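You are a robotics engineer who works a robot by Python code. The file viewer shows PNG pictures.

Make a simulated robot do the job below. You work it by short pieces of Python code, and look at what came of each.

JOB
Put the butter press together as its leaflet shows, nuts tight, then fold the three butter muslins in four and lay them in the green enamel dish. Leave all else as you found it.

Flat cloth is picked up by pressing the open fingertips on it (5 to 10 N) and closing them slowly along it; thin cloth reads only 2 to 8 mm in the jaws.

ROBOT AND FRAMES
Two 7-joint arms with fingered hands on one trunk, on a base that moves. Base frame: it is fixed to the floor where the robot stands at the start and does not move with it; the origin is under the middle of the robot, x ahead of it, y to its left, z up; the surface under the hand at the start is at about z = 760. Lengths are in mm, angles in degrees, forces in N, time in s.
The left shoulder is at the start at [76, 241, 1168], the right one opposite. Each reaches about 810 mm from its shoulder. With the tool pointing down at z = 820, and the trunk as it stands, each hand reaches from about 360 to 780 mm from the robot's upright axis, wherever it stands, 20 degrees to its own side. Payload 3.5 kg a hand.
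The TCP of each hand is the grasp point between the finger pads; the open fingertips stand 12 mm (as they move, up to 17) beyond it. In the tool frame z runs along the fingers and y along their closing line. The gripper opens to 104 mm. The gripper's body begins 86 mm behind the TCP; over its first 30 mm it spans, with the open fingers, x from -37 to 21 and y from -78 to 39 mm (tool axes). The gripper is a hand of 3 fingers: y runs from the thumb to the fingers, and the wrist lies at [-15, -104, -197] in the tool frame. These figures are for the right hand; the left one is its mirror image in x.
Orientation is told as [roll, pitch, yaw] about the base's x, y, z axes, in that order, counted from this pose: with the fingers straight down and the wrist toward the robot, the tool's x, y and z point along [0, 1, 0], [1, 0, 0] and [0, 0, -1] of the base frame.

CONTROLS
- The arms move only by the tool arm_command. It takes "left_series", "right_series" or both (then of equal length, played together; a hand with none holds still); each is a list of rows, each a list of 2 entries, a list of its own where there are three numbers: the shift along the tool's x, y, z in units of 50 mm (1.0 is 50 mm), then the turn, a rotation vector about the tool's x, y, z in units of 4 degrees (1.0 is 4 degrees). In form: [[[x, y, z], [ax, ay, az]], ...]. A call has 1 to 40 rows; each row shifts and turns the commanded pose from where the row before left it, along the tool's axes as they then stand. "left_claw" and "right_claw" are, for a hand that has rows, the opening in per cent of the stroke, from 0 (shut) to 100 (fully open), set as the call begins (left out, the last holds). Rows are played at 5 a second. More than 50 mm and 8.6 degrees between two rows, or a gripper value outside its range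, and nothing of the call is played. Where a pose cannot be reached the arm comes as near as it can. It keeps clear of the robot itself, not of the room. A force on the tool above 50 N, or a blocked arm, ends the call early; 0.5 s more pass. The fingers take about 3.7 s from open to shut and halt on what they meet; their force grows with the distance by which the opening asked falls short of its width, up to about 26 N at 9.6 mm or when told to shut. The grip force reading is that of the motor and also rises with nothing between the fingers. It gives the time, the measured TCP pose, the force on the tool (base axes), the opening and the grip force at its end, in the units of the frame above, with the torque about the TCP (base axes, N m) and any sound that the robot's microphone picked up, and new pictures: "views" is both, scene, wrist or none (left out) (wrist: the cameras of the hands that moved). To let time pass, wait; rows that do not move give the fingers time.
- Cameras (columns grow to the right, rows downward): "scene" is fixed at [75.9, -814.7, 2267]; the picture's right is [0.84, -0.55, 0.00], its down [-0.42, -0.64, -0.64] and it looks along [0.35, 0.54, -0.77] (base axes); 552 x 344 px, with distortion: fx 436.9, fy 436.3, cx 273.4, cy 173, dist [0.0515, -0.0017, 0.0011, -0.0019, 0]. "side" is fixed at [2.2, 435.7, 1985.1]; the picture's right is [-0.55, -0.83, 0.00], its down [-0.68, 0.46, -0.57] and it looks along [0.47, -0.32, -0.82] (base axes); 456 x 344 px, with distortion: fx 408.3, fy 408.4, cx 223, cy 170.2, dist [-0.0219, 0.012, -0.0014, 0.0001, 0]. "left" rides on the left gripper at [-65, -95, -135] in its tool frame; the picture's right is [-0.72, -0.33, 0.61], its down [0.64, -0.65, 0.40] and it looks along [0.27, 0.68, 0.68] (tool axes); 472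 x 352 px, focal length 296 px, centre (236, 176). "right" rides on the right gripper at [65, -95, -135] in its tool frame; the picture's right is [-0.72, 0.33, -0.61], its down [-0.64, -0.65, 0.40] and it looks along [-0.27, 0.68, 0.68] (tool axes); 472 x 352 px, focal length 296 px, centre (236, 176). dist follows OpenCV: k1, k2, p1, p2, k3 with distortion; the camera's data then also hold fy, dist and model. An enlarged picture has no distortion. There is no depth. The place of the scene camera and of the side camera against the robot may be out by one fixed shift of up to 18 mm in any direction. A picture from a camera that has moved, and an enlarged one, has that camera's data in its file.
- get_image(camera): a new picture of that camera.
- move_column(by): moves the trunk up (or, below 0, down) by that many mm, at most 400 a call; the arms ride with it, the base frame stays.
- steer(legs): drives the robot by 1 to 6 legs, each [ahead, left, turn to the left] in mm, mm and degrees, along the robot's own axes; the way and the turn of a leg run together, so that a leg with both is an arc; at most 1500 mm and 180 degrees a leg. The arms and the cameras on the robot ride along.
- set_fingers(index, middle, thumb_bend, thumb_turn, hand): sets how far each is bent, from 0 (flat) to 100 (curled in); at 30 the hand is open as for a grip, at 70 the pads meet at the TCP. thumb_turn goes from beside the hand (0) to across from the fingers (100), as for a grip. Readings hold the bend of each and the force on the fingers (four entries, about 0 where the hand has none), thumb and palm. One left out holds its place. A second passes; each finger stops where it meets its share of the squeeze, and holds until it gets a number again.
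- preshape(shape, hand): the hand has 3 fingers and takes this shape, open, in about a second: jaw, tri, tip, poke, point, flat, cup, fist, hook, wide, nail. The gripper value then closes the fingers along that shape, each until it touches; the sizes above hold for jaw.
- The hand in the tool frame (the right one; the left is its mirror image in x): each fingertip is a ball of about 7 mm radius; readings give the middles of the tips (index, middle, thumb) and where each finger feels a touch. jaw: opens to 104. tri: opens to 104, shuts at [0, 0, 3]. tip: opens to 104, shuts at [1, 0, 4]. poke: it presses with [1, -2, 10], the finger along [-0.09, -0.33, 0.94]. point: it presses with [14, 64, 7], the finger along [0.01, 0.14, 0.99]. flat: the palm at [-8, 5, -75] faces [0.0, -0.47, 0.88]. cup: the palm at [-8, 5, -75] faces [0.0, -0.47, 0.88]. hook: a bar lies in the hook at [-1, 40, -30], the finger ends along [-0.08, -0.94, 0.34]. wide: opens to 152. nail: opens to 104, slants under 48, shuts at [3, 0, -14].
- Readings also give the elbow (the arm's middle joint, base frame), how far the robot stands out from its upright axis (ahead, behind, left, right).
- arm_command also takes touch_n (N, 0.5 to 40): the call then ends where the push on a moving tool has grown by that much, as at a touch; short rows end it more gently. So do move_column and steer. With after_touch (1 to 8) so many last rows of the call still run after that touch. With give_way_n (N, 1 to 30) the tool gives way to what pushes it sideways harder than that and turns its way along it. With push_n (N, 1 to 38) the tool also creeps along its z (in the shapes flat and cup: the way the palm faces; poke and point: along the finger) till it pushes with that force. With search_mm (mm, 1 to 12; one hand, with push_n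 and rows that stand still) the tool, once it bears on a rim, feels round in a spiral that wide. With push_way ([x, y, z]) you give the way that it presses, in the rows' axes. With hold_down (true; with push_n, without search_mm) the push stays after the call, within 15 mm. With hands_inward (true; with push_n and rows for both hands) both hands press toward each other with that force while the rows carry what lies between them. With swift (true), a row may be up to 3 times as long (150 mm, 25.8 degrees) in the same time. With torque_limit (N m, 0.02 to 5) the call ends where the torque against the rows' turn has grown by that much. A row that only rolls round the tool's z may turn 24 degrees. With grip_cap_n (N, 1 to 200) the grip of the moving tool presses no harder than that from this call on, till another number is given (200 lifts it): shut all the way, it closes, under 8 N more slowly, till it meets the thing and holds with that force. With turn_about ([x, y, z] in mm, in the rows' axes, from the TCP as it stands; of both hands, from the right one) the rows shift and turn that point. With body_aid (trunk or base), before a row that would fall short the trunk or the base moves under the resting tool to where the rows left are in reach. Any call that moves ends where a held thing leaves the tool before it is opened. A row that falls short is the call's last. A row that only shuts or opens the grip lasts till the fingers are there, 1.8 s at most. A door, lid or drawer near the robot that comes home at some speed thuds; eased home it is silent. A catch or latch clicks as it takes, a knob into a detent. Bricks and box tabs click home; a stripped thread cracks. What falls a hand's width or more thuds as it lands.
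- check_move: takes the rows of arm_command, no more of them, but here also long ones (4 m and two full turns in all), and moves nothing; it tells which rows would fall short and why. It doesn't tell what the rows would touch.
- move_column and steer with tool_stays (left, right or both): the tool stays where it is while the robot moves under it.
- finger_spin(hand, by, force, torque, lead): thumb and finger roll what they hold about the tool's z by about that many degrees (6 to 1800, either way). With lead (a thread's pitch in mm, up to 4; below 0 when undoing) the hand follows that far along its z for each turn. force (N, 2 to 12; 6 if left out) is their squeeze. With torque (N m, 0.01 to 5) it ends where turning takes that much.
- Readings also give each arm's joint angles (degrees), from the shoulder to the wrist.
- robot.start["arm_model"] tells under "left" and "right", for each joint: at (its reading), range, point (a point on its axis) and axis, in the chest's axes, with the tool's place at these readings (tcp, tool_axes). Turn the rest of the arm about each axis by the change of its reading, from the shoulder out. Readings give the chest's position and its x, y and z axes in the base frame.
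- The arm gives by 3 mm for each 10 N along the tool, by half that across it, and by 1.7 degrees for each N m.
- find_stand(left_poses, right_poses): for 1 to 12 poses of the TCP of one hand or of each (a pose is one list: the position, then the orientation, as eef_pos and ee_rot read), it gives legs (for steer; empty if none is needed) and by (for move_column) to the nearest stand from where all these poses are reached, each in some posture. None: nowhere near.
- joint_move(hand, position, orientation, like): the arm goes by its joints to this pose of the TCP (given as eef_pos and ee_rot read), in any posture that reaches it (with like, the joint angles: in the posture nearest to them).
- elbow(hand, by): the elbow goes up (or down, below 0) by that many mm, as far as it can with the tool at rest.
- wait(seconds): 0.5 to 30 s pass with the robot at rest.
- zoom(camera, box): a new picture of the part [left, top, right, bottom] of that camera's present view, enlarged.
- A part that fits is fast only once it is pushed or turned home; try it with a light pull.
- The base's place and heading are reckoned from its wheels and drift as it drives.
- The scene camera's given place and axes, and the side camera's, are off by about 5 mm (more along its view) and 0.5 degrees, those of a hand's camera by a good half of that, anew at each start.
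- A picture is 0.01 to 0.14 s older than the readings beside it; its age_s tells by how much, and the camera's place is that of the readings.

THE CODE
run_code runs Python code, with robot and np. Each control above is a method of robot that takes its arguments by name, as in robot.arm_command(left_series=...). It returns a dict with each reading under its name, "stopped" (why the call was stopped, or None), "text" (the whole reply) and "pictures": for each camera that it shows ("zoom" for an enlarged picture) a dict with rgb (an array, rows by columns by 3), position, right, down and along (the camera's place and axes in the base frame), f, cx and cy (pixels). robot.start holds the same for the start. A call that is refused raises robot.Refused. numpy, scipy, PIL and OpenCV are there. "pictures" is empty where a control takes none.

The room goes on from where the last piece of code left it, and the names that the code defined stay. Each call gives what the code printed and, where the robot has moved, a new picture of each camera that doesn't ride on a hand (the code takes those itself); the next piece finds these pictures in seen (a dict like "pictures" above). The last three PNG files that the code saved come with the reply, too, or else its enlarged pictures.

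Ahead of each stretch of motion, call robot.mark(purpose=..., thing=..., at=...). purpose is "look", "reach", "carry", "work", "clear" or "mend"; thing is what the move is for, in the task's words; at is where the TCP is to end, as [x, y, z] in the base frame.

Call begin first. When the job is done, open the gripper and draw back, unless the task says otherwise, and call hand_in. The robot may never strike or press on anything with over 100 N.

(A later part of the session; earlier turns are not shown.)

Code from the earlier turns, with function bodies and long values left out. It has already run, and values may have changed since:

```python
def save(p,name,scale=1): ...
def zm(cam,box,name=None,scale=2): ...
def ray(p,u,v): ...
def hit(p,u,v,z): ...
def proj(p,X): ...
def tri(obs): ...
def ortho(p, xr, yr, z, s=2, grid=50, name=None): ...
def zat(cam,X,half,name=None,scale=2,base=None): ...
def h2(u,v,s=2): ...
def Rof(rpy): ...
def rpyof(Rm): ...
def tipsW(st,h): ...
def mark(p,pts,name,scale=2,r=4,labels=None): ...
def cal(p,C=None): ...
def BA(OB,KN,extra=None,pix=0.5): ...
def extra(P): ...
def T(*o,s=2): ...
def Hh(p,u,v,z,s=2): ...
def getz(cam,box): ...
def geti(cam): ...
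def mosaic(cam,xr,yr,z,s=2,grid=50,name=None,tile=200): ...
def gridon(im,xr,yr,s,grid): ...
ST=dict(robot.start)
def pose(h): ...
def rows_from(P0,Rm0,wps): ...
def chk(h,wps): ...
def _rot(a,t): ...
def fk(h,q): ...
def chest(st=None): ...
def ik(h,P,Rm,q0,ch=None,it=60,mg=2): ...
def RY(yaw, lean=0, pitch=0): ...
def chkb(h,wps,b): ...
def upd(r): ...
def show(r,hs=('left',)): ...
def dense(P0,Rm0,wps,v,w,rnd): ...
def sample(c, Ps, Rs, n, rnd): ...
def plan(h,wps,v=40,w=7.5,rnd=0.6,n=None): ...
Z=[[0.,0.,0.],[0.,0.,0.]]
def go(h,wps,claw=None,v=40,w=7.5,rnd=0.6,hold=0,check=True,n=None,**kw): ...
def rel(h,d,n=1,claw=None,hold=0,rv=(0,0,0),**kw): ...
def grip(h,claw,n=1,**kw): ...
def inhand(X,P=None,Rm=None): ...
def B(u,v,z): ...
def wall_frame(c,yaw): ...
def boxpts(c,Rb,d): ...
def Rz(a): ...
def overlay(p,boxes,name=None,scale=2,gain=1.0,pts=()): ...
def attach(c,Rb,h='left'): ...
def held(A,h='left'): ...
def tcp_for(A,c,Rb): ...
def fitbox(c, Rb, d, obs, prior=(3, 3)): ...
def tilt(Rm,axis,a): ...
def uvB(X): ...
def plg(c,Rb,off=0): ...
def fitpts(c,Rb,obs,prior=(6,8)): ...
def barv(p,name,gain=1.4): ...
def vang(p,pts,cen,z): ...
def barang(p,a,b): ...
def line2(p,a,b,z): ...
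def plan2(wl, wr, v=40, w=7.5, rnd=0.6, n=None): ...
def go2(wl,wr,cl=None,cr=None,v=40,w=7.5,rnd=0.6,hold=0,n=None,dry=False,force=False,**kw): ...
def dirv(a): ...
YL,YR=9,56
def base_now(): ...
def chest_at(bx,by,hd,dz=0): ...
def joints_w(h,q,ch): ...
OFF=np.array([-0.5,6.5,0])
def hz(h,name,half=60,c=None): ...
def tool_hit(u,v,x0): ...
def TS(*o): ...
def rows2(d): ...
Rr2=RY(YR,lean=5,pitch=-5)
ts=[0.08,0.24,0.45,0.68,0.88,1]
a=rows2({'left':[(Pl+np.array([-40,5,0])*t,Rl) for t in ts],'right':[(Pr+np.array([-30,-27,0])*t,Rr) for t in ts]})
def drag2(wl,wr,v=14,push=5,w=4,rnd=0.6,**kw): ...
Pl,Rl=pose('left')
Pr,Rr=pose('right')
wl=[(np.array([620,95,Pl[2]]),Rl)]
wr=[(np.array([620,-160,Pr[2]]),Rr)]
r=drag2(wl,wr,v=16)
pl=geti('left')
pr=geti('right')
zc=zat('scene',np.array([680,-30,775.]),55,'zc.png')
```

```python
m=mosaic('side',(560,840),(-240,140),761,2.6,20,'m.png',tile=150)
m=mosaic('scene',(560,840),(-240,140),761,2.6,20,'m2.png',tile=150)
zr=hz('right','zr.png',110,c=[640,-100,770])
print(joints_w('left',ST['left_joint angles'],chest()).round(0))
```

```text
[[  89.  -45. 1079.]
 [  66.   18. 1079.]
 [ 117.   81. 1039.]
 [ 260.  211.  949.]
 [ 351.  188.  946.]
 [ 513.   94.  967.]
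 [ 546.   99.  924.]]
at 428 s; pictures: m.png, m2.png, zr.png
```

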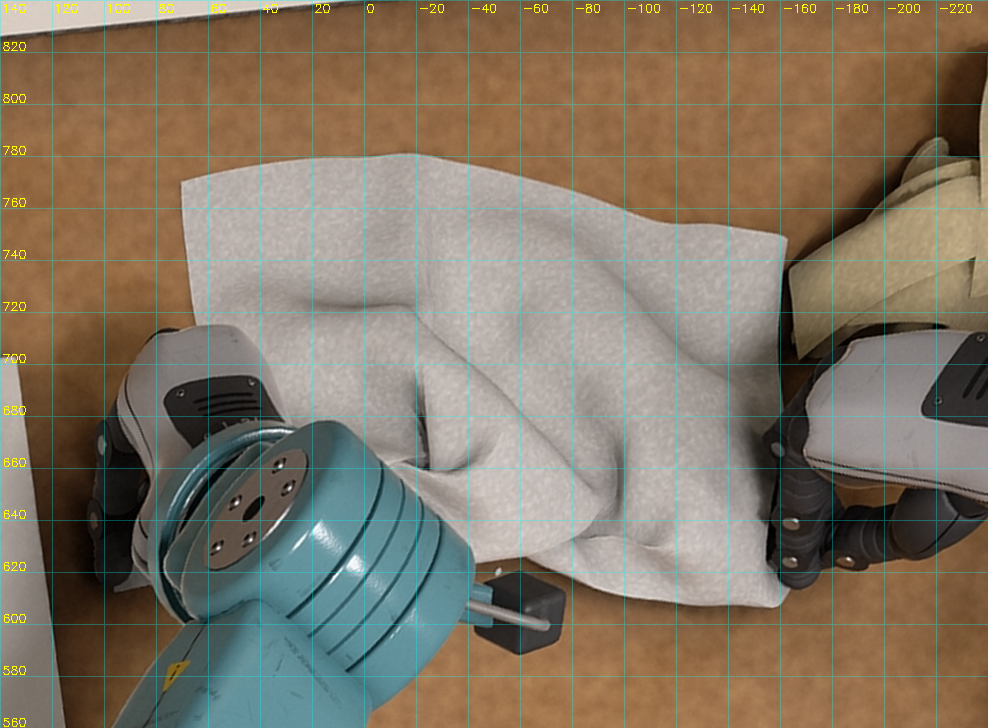

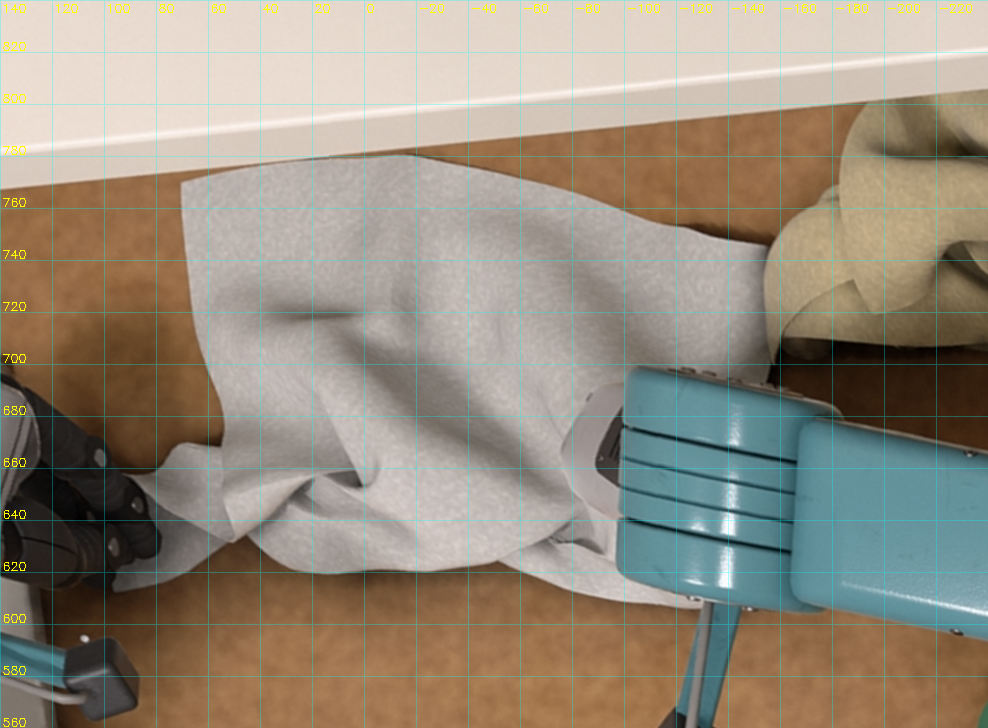

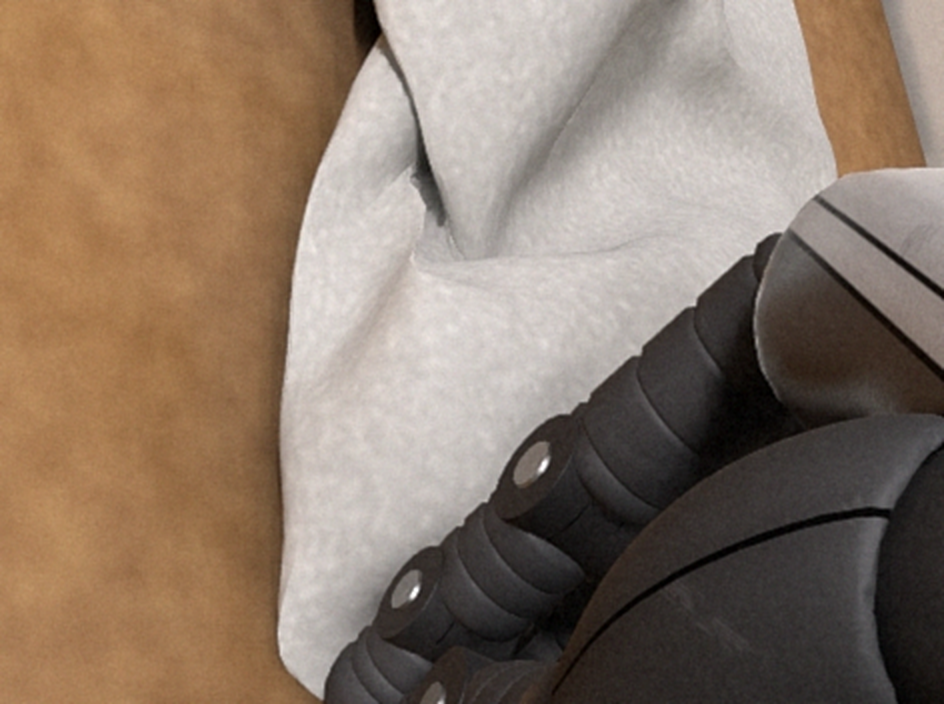

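```python
robot.mark(purpose='work',thing='grey butter muslin',at=[548.,90.,772.])
r=upd(robot.elbow(hand='left',by=70)); show(r,('left',)); print(r['left_elbow'])
Pl,Rl=pose('left'); Pr,Rr=pose('right')
wl=[(np.array([548,88,Pl[2]]),Rl)]; wr=[(np.array([555,-162,Pr[2]]),Rr)]
q,e,er,el=ik('left',wl[0][0],Rl,ST['left_joint angles']); print(q,joints_w('left',q,chest()).round(0))
if go2(wl,wr,dry=True,v=16) is not None and el[2]>985:
    r=drag2(wl,wr,v=18)
pl=geti('left'); pr=geti('right'); save(pl,'l.png',2)
m=mosaic('side',(500,780),(-240,140),761,2.6,20,'m.png',tile=190)
m=mosaic('scene',(500,780),(-240,140),761,2.6,20,'m2.png',tile=190)
```

```text
t 429.6 stopped: None
left pos [620.3, 95.7, 771.0] rot [-0.1, -0.5, 9.1] F [3.1, -1.2, 4.6] T [0.1, -0.14, 0.05] gap 0.0 gf 26.0 tips [[-8.6, 5.8, 3.2], [10.5, -1.7, 2.5], [-0.6, 6.2, 0.0]] ff [0.1, 0.0, 0.0, 0.0, 0.0, 0.0] q [92.2, 31.0, -93.1, 85.0, 49.2, -55.6, 57.1]

[275.0, 231.0, 1020.0]
[ 91.1  41.3 -94.4 105.7  42.1 -61.6  67.3] [[  89.  -45. 1079.]
 [  66.   18. 1079.]
 [ 109.   96. 1064.]
 [ 232.  265. 1021.]
 [ 312.  221. 1000.]
 [ 441.   86.  967.]
 [ 474.   92.  924.]]
ok 7 rows
t 432.1 stopped: None
left pos [548.5, 88.6, 771.1] rot [-0.2, -0.5, 9.1] F [4.1, 0.7, 5.9] T [-0.07, -0.02, -0.02] gap 0.0 gf 26.0 tips [[-8.6, 5.8, 3.2], [10.5, -1.7, 2.5], [1.0, 6.3, 0.4]] ff [0.0, 0.0, 0.0, 0.0, 0.0, 0.1] q [89.8, 41.4, -92.7, 105.6, 41.8, -62.2, 66.4]
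right pos [555.9, -162.9, 772.1] rot [-5.1, 4.6, 55.2] F [3.2, 1.8, 4.7] T [-0.14, -0.04, -0.06] gap 0.0 gf 25.9 tips [[6.0, -0.6, 3.4], [-13.6, 1.6, 3.1], [-2.3, 1.0, 1.0]] ff [0.0, 0.1, 0.1, 0.1, 0.2, 0.0] q [70.3, 36.7, -70.2, 116.0, 42.1, -76.1, 35.8]
left joints allow a turn about the tool's z of: [130.0, -150.0] | right joints allow a turn about the tool's z of: [130.0, -190.0]
elbows [231.0, 265.0, 1016.0] [488.0, -511.0, 943.0]
at 438 s; pictures: scene, side, l.png, m.png, m2.png
```

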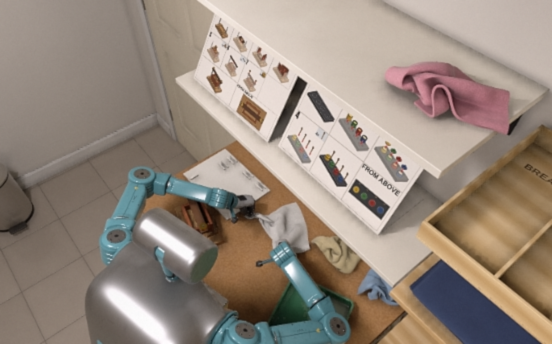

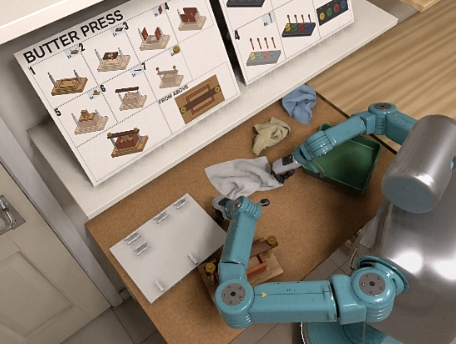

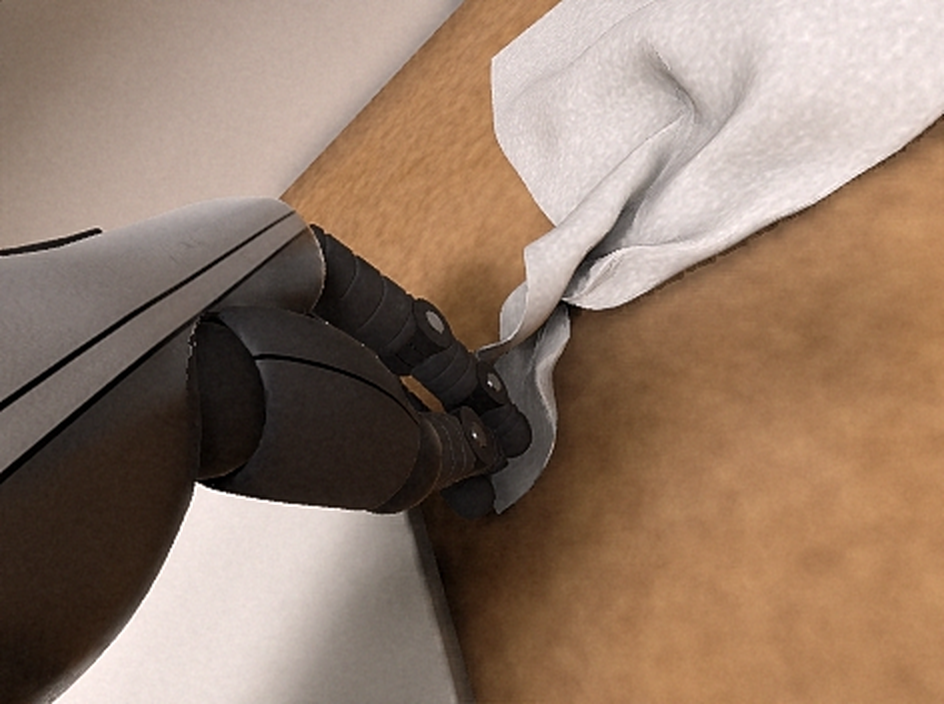

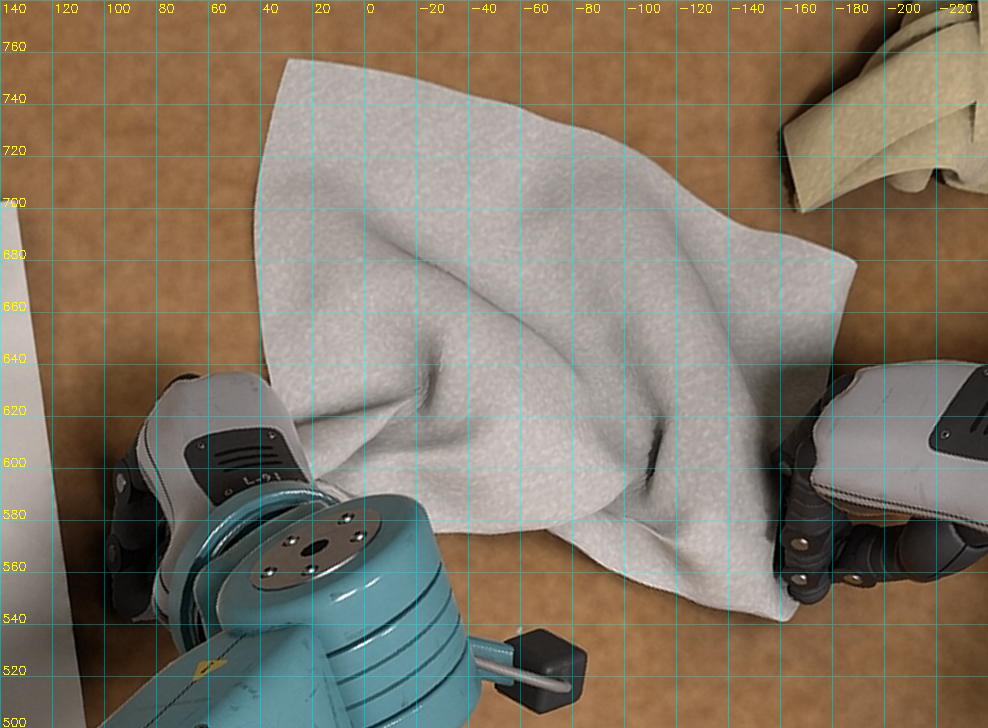

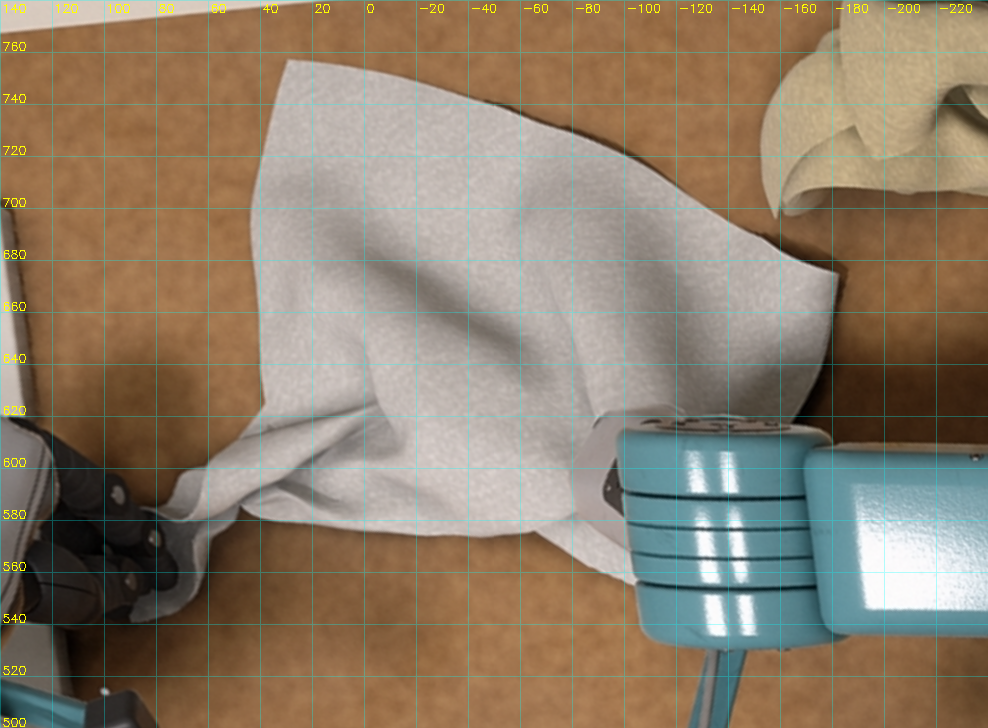

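```python
YL,YR=-8,-5
PL=np.array([721,24.4,771.]); PR=np.array([648,-160.8,771.])
Pl,Rl=pose('left'); Pr,Rr=pose('right')
wl=[(Pl+[3,0,35],Rl),(PL+[-50,10,62],RY(YL+4)),(PL+[-8,0,42],RY(YL))]
wr=[(Pr+[0,0,35],Rr),(PR+[-35,0,62],RY(YR+12)),(PR+[-8,0,48],RY(YR))]
S=go2(wl+[(PL,RY(YL))],wr+[(PR,RY(YR))],dry=True,v=[14,30,18,12])
if S is not None:
    robot.mark(purpose='reach',thing='grey butter muslin',at=[float(v) for v in PL])
    r=go2(wl,wr,cl=42,cr=42,v=[14,30,18],w=7)
    pl=geti('left'); pr=geti('right'); save(pl,'l.png',2); save(pr,'r.png',2)
    zc=zat('scene',np.array([650,-70,775.]),55,'zc.png'); zc['cam']='scene'
```

```text
ok 19 rows
t 443.9 stopped: None
left pos [710.9, 22.9, 808.1] rot [-0.1, 0.7, -8.4] F [-0.8, -0.1, 0.3] T [0.02, -0.08, 0.0] gap 41.2 gf 0.0 tips [[-5.8, 28.1, 4.0], [11.1, 28.7, 4.2], [0.1, -29.4, 2.4]] ff [0.0, 0.0, 0.0, 0.0, 0.0, 0.0] q [94.7, 7.8, -85.6, 49.2, 70.7, -51.0, 17.4]
right pos [637.3, -160.8, 814.4] rot [-0.4, 0.7, -4.8] F [-1.1, 1.0, 0.6] T [-0.15, -0.09, -0.06] gap 42.8 gf 0.1 tips [[6.4, 29.3, 4.2], [-11.2, 29.4, 4.0], [-0.2, -29.7, 2.3]] ff [0.0, 0.1, 0.0, 0.0, 0.0, 0.0] q [73.9, 22.2, -63.9, 101.1, 26.1, -105.6, 81.5]
left joints allow a turn about the tool's z of: [20.0, -60.0] | right joints allow a turn about the tool's z of: [100.0, -170.0]
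elbows [344.0, 130.0, 1030.0] [499.0, -435.0, 943.0]
at 444 s; pictures: scene, side, l.png, r.png, zc.png
```

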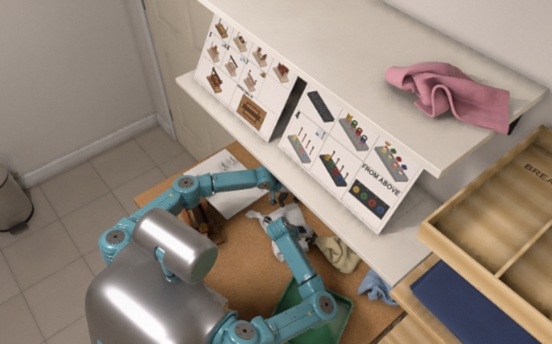

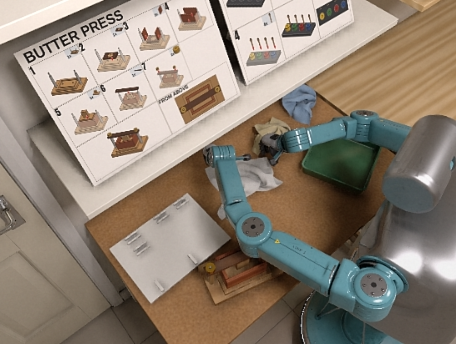

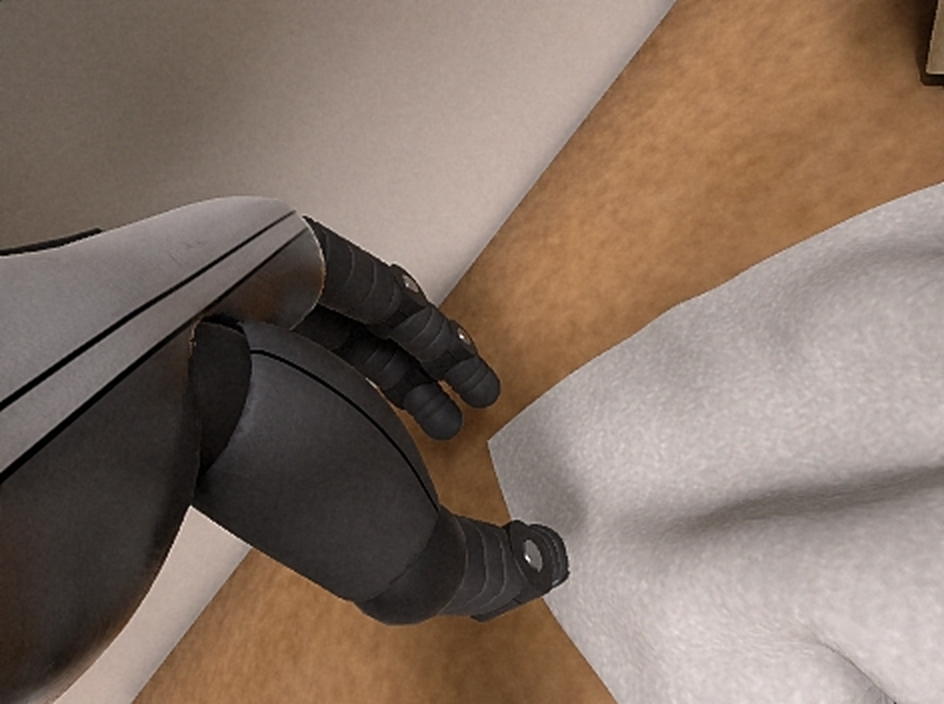

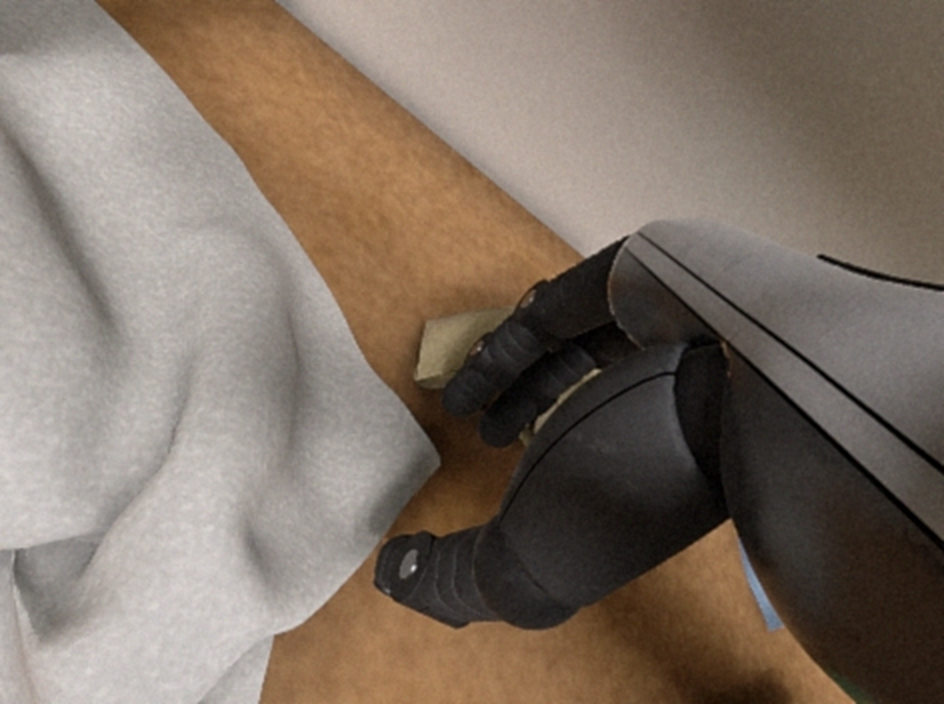

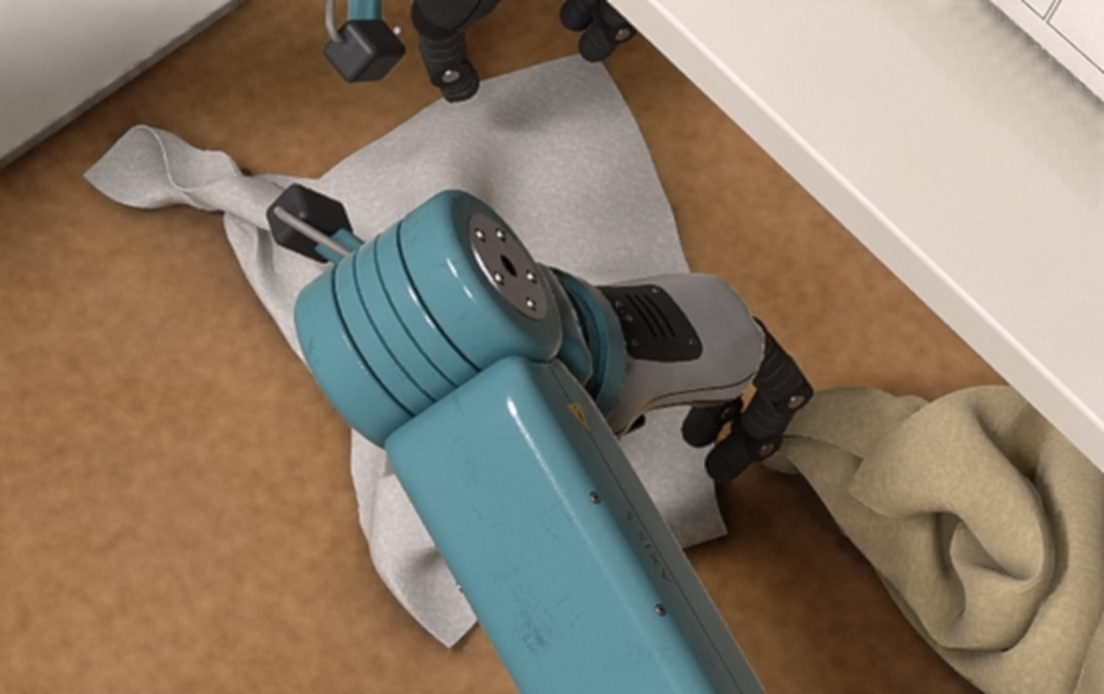

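```python
for uv in [(487,441),(560,378),(670,308),(510,520),(545,600),(615,703)]: print('L',uv,Hh(pl,*uv,761).round(1))
for uv in [(440,463),(400,400),(365,360),(385,535),(330,605),(275,635),(262,703)]: print('R',uv,Hh(pr,*uv,761).round(1),Hh(pr,*uv,770).round(1))
print(TS((pr,440,463),(zc,727,535)), TS((pl,487,441),(zc,585,55)))
print((Hh(zc,450,648,761)+OFF).round(1),(Hh(zc,84,176,761)+OFF).round(1))
```

```text
L (487, 441) [755.6  35.4 761. ]
L (560, 378) [751.1  -3.5 761. ]
L (670, 308) [737.4 -49.4 761. ]
L (510, 520) [722.5  45.1 761. ]
L (545, 600) [691.9  49.6 761. ]
L (615, 703) [655.9  47.7 761. ]
R (440, 463) [ 672.5 -183.7  761. ] [ 666.7 -179.1  770. ]
R (400, 400) [ 686.4 -156.4  761. ] [ 680.  -153.2  770. ]
R (365, 360) [ 692.3 -135.6  761. ] [ 685.7 -133.3  770. ]
R (385, 535) [ 634.2 -172.9  761. ] [ 630.3 -168.9  770. ]
R (330, 605) [ 604.6 -164.1  761. ] [ 602.  -160.5  770. ]
R (275, 635) [ 589.8 -151.7  761. ] [ 587.9 -148.6  770. ]
R (262, 703) [ 572.9 -157.   761. ] [ 571.9 -153.7  770. ]
(array([ 667.3, -181.2,  765.9]), array([1.8, 1.8])) (array([750.6,  32.8, 766.1]), array([1., 1.]))
[ 551.5 -161.2  761. ] [546.6  97.8 761. ]
at 444 s; pictures: none, as the robot has not moved
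```

```python
YL,YR=-8,-7
PL=np.array([719.5,25,777.]); PR=np.array([642,-156.5,777.])
robot.mark(purpose='reach',thing='grey butter muslin',at=[719.5,25.,771.])
r=go2([(PL,RY(YL))],[(PR,RY(YR))],v=12,rnd=0.5)
def press_close(hs,push=7,claw=0,n1=4,n2=2,**kw):
    r=upd(robot.arm_command(**{h+'_series':[Z]*n1 for h in hs},push_n=push)); show(r,hs)
    r=upd(robot.arm_command(**{h+'_series':[Z]*n2 for h in hs},**{h+'_claw':claw for h in hs},push_n=push,**kw)); show(r,hs); return r
r=press_close(('left','right'),n2=9)
zl=hz('left','zl.png',80); zr=hz('right','zr.png',80)
```

```text
t 445.5 stopped: None
left pos [719.7, 25.0, 777.0] rot [-0.1, -0.4, -7.9] F [-0.3, -0.3, -0.2] T [0.04, -0.05, 0.03] gap 41.2 gf 0.0 tips [[-5.8, 28.1, 4.0], [11.1, 28.7, 4.2], [0.1, -29.4, 2.4]] ff [0.0, 0.0, 0.0, 0.1, 0.0, 0.0] q [91.4, 4.9, -85.2, 42.5, 70.0, -46.4, 14.3]
right pos [642.8, -156.5, 777.1] rot [0.2, -0.2, -7.2] F [-0.5, -0.1, -0.1] T [0.0, -0.09, 0.02] gap 42.8 gf 0.1 tips [[6.4, 29.3, 4.2], [-11.2, 29.4, 4.0], [-0.2, -29.7, 2.3]] ff [0.0, 0.1, 0.1, 0.1, 0.0, 0.1] q [70.5, 21.0, -65.8, 97.1, 21.4, -101.6, 84.2]
left joints allow a turn about the tool's z of: [10.0, -50.0] | right joints allow a turn about the tool's z of: [90.0, -160.0]
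elbows [347.0, 114.0, 1013.0] [490.0, -431.0, 926.0]
t 446.8 stopped: None
left pos [720.0, 25.4, 771.4] rot [0.0, -0.5, -7.8] F [0.2, 1.1, 7.9] T [0.04, 0.16, 0.02] gap 43.0 gf 0.0 tips [[-5.8, 28.1, 4.0], [11.1, 28.7, 4.2], [0.2, -29.4, 3.6]] ff [0.0, 0.0, 0.0, 0.1, 0.4, 0.0] q [90.6, 4.1, -84.9, 40.9, 69.9, -45.7, 13.4]
right pos [642.5, -156.4, 772.7] rot [0.3, -0.1, -7.2] F [0.6, -0.4, 7.7] T [-0.04, 0.2, -0.02] gap 43.4 gf 0.3 tips [[6.4, 29.3, 4.2], [-11.2, 29.4, 4.0], [-0.1, -29.2, 2.3]] ff [0.0, 0.0, 0.0, 0.0, 0.0, 0.0] q [69.9, 20.9, -65.8, 96.6, 21.1, -100.8, 84.3]
left_mean force: [0.27, 0.4, 3.65] | right_mean force: [-0.01, -0.14, 4.59] | left joints allow a turn about the tool's z of: [10.0, -50.0] | right joints allow a turn about the tool's z of: [90.0, -160.0]
t 450.8 stopped: None
left pos [720.1, 24.7, 771.6] rot [-0.2, -0.6, -7.9] F [-1.2, -0.6, 7.0] T [0.0, 0.07, -0.03] gap 0.0 gf 26.2 tips [[-5.9, 0.7, 3.1], [10.7, 1.1, 2.2], [2.1, -7.2, 0.6]] ff [0.0, 0.0, 0.0, 0.0, 0.0, 0.0] q [90.6, 4.2, -84.8, 41.0, 70.0, -45.6, 13.2]
right pos [642.2, -156.0, 772.6] rot [0.3, -0.2, -7.1] F [-1.2, 1.1, 7.2] T [-0.11, 0.07, -0.03] gap 0.0 gf 26.0 tips [[5.7, -1.6, 3.1], [-12.2, -1.4, 2.6], [0.0, -15.5, 2.2]] ff [0.1, 0.0, 0.1, 0.0, 0.0, 0.0] q [69.9, 20.9, -65.8, 96.7, 20.9, -100.8, 84.3]
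left_mean force: [-0.81, -0.53, 7.74] | right_mean force: [-1.13, 0.55, 7.08] | left joints allow a turn about the tool's z of: [10.0, -50.0] | right joints allow a turn about the tool's z of: [90.0, -160.0]
at 451 s; pictures: scene, side, zl.png, zr.png
```

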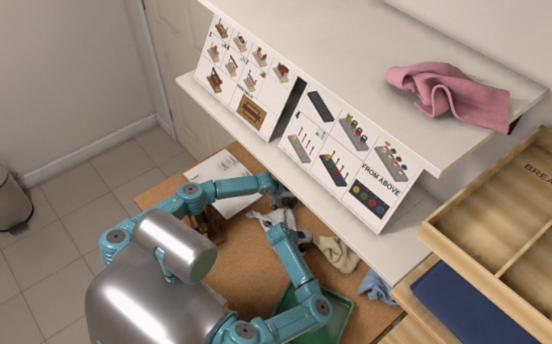

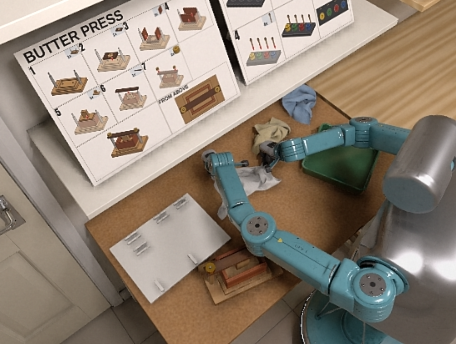

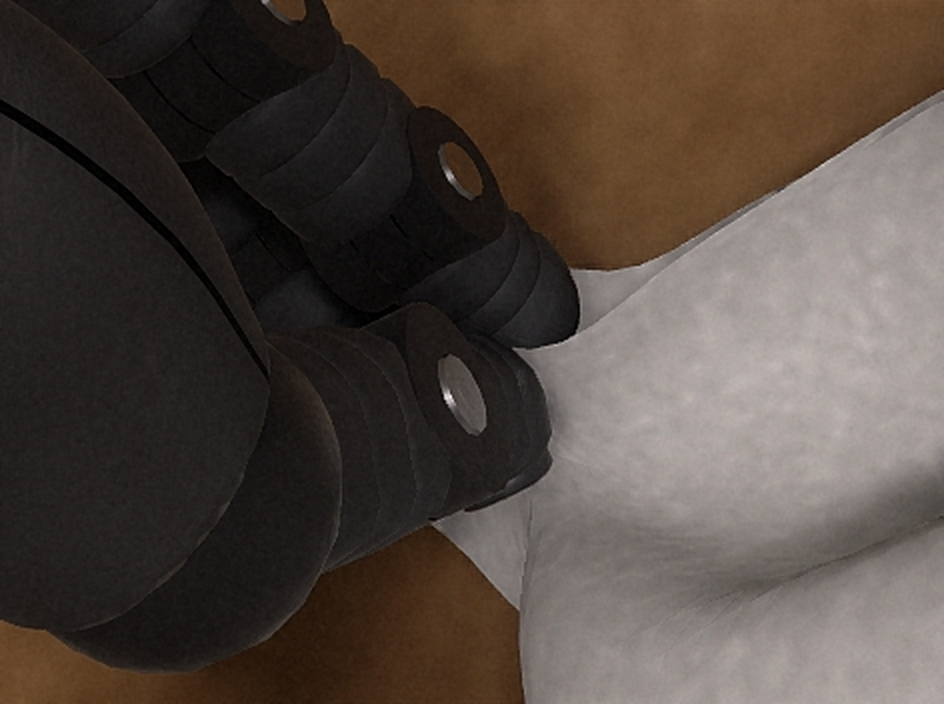

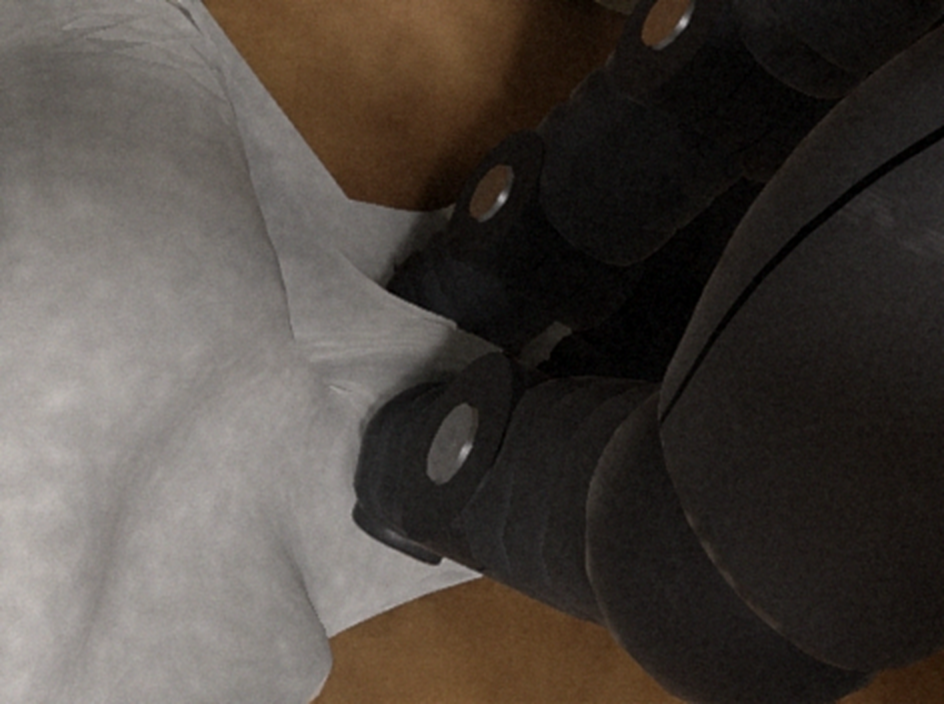

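```python
Pl,Rl=pose('left'); Pr,Rr=pose('right')
wl=[(np.array([716,25,800.]),RY(-8)),(np.array([655,22,900.]),RY(0,0,10)),(np.array([610,22,1010.]),RY(4,0,20))]
wr=[(np.array([640,-157,800.]),RY(-5)),(np.array([632,-175,900.]),RY(12,0,10)),(np.array([627,-177,1010.]),RY(21,0,20))]
robot.mark(purpose='work',thing='grey butter muslin',at=[610.,22.,1010.])
r=go2(wl,wr,v=[9,22,24],w=6,hold=2)
pl=geti('left'); pr=geti('right'); save(pl,'l.png',2)
zc=zat('scene',np.array([620,-80,880.]),65,'zc.png'); zc['cam']='scene'
zs=zat('side',np.array([620,-80,880.]),75,'zs.png'); zs['cam']='side'
```

```text
t 454.5 stopped: None
left pos [610.6, 21.5, 1006.4] rot [0.2, -19.5, 4.2] F [-0.8, 0.1, -0.2] T [-0.01, -0.1, -0.05] gap 0.0 gf 26.0 tips [[-6.0, -0.6, 3.1], [10.7, 1.1, 2.2], [2.3, -6.5, 1.3]] ff [0.0, 0.0, 0.0, 0.0, 0.1, 0.0] q [107.7, 32.3, -79.3, 108.1, 46.9, -73.5, 64.1]
right pos [627.6, -176.2, 1006.3] rot [-0.2, -19.8, 20.9] F [0.2, 0.4, -0.4] T [-0.02, -0.01, -0.01] gap 0.0 gf 25.7 tips [[5.7, -1.6, 3.1], [-12.2, -1.4, 2.6], [0.4, -13.4, 2.2]] ff [0.0, 0.0, 0.0, 0.0, 0.1, 0.0] q [86.7, 33.4, -53.6, 124.3, 33.7, -102.6, 62.1]
left_mean force: [-1.11, 0.01, -0.11] | right_mean force: [0.1, 0.24, -0.4] | left joints allow a turn about the tool's z of: [140.0, -150.0] | right joints allow a turn about the tool's z of: [100.0, -230.0]
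elbows [274.0, 238.0, 1101.0] [519.0, -488.0, 1017.0]
at 455 s; pictures: scene, side, l.png, zc.png, zs.png
```

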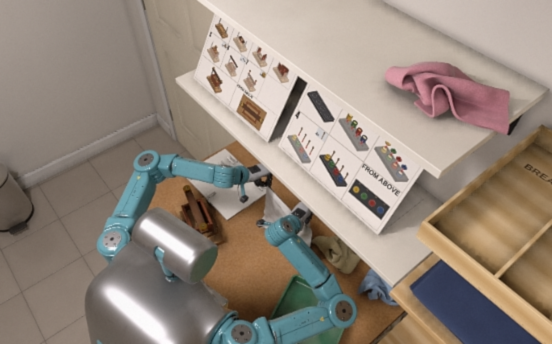

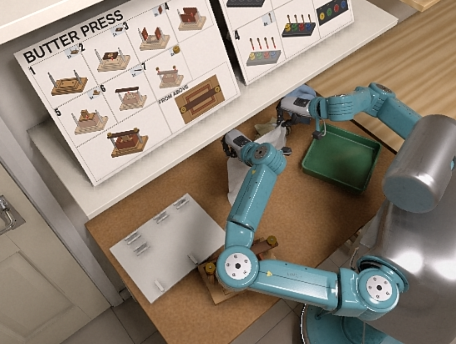

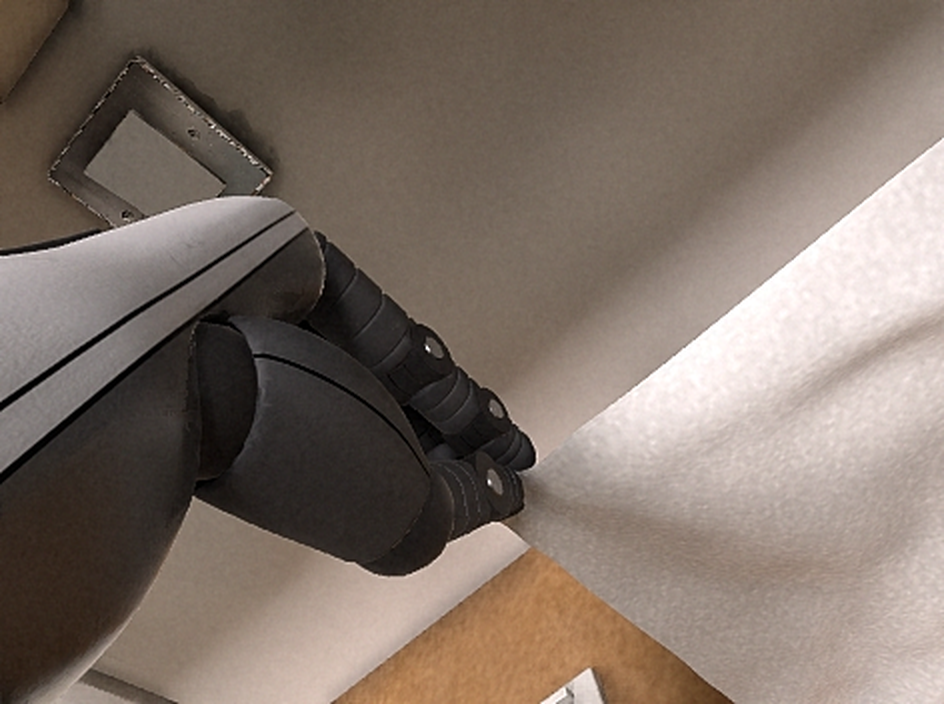

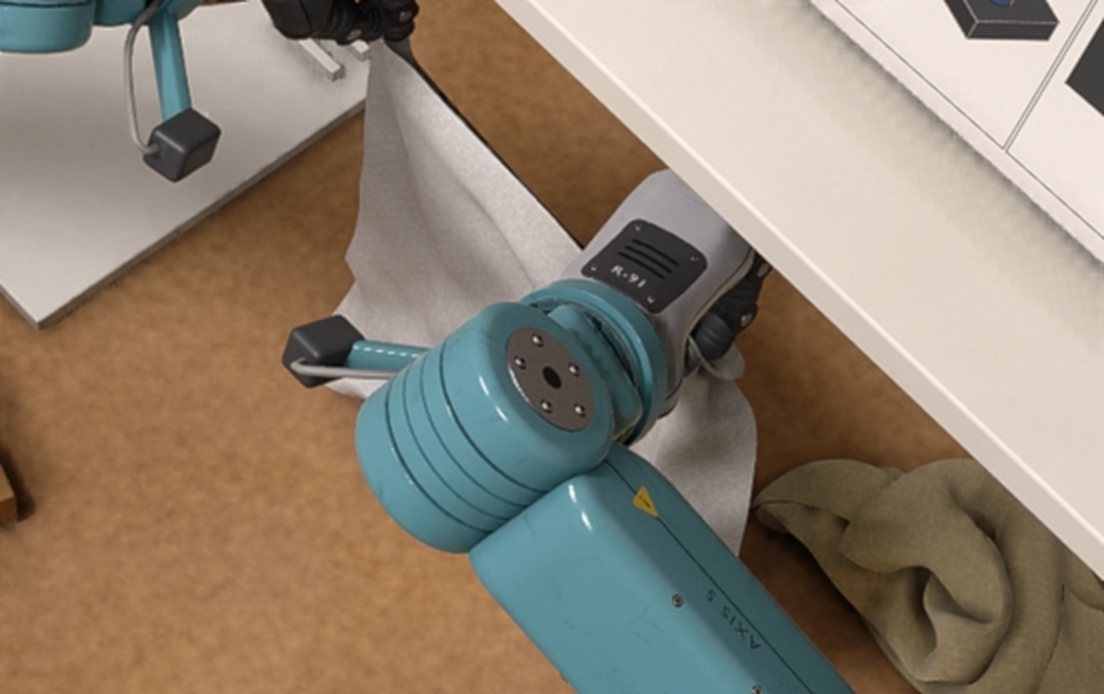

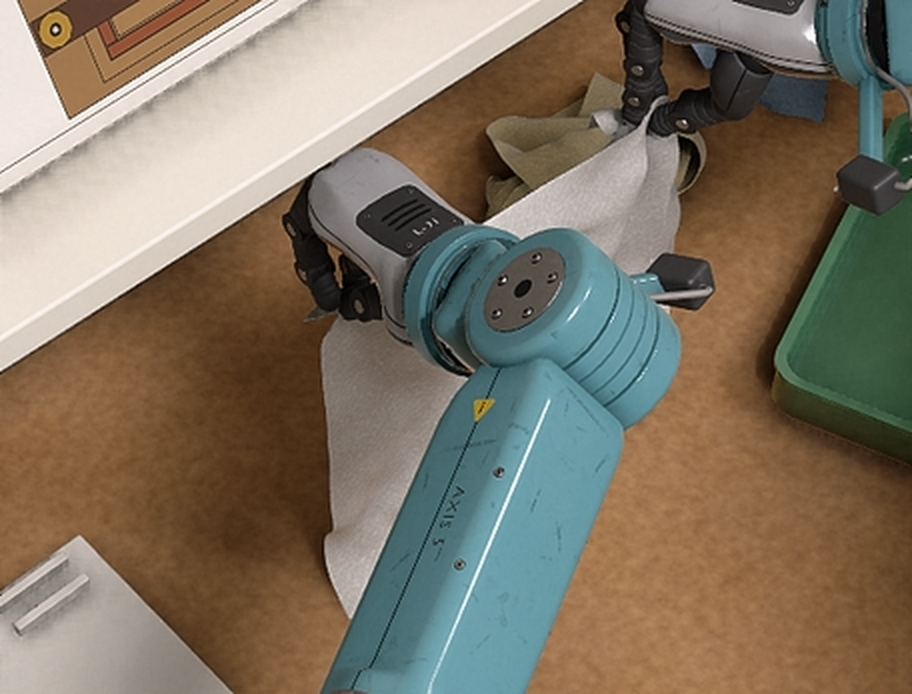

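```python
save(pr,'r.png',2)
for uv in [(325,545),(345,610)]: print('side',uv,(Hh(zs,*uv,761)+OFF).round(1))
for uv in [(347,258),(355,280),(332,312),(325,385),(357,397),(752,505),(740,550)]: print('scene',uv,(Hh(zc,*uv,761)+OFF).round(1))
print(pl['position'],pl['along'],pr['position'],pr['along'])
```

```text
side (325, 545) [618.3  26.7 761. ]
side (345, 610) [576.5  41.3 761. ]
scene (347, 258) [616.8  67.7 761. ]
scene (355, 280) [613.1  54.8 761. ]
scene (332, 312) [594.   45.4 761. ]
scene (325, 385) [569.1  12.6 761. ]
scene (357, 397) [578.2  -1.3 761. ]
scene (752, 505) [ 698.7 -150.6  761. ]
scene (740, 550) [ 680.1 -166.5  761. ]
[ 481.3  -53.7 1101.6] [ 0.8  0.3 -0.4] [ 478.8 -163.2 1100.3] [ 0.9  0.1 -0.4]
at 455 s; pictures: r.png
```

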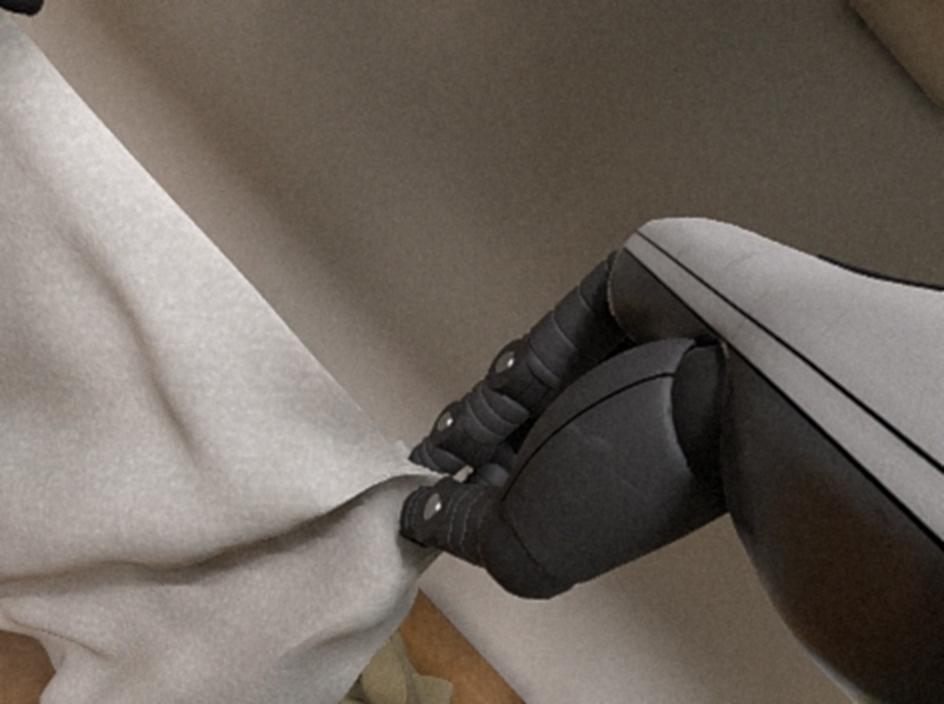

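```python
def hitx(p,u,v,x0,s=2):
    q=cal(p); o=np.array(q['position']); a=hit(q,*h2(u,v,s),o[2]-100.) if True else None
    d=a-o
    if d@np.array(q['along'])<0: d=-d
    return (o+d*(x0-o[0])/d[0]).round(0)
for uv in [(0,630),(40,640),(55,675),(42,703),(345,703),(420,585),(0,590),(200,570),(0,20),(240,703),(0,400)]: print('R',uv,hitx(pr,*uv,620),hitx(pr,*uv,580))
for uv in [(735,703),(943,703),(943,140),(943,400)]: print('L',uv,hitx(pl,*uv,615))
z1=getz('right',[0,200,200,352]); z1['cam']='right'; save(z1,'z1.png',2)
z2=zat('scene',np.array([640,-130,900.]),36,'z2.png'); z2['cam']='scene'
z3=zat('side',np.array([630,-150,960.]),36,'z3.png'); z3['cam']='side'
```

```text
R (0, 630) [ 620. -109.  773.] [ 580. -124.  866.]
R (40, 640) [ 620. -125.  794.] [ 580. -136.  881.]
R (55, 675) [ 620. -141.  787.] [ 580. -147.  876.]
R (42, 703) [ 620. -146.  765.] [ 580. -151.  860.]
R (345, 703) [ 620. -216.  921.] [ 580. -201.  972.]
R (420, 585) [ 620. -197.  978.] [ 580. -188. 1013.]
R (0, 590) [620. -97. 792.] [ 580. -115.  880.]
R (200, 570) [ 620. -149.  904.] [ 580. -153.  960.]
R (0, 20) [620.  24. 987.] [ 580.  -28. 1020.]
R (240, 703) [ 620. -196.  876.] [ 580. -187.  940.]
R (0, 400) [620. -47. 872.] [580. -80. 937.]
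L (735, 703) [615.  43. 824.]
L (943, 703) [615. -21. 750.]
L (943, 140) [ 615. -112. 1002.]
L (943, 400) [615. -85. 927.]
at 455 s; pictures: z1.png, z2.png, z3.png
```

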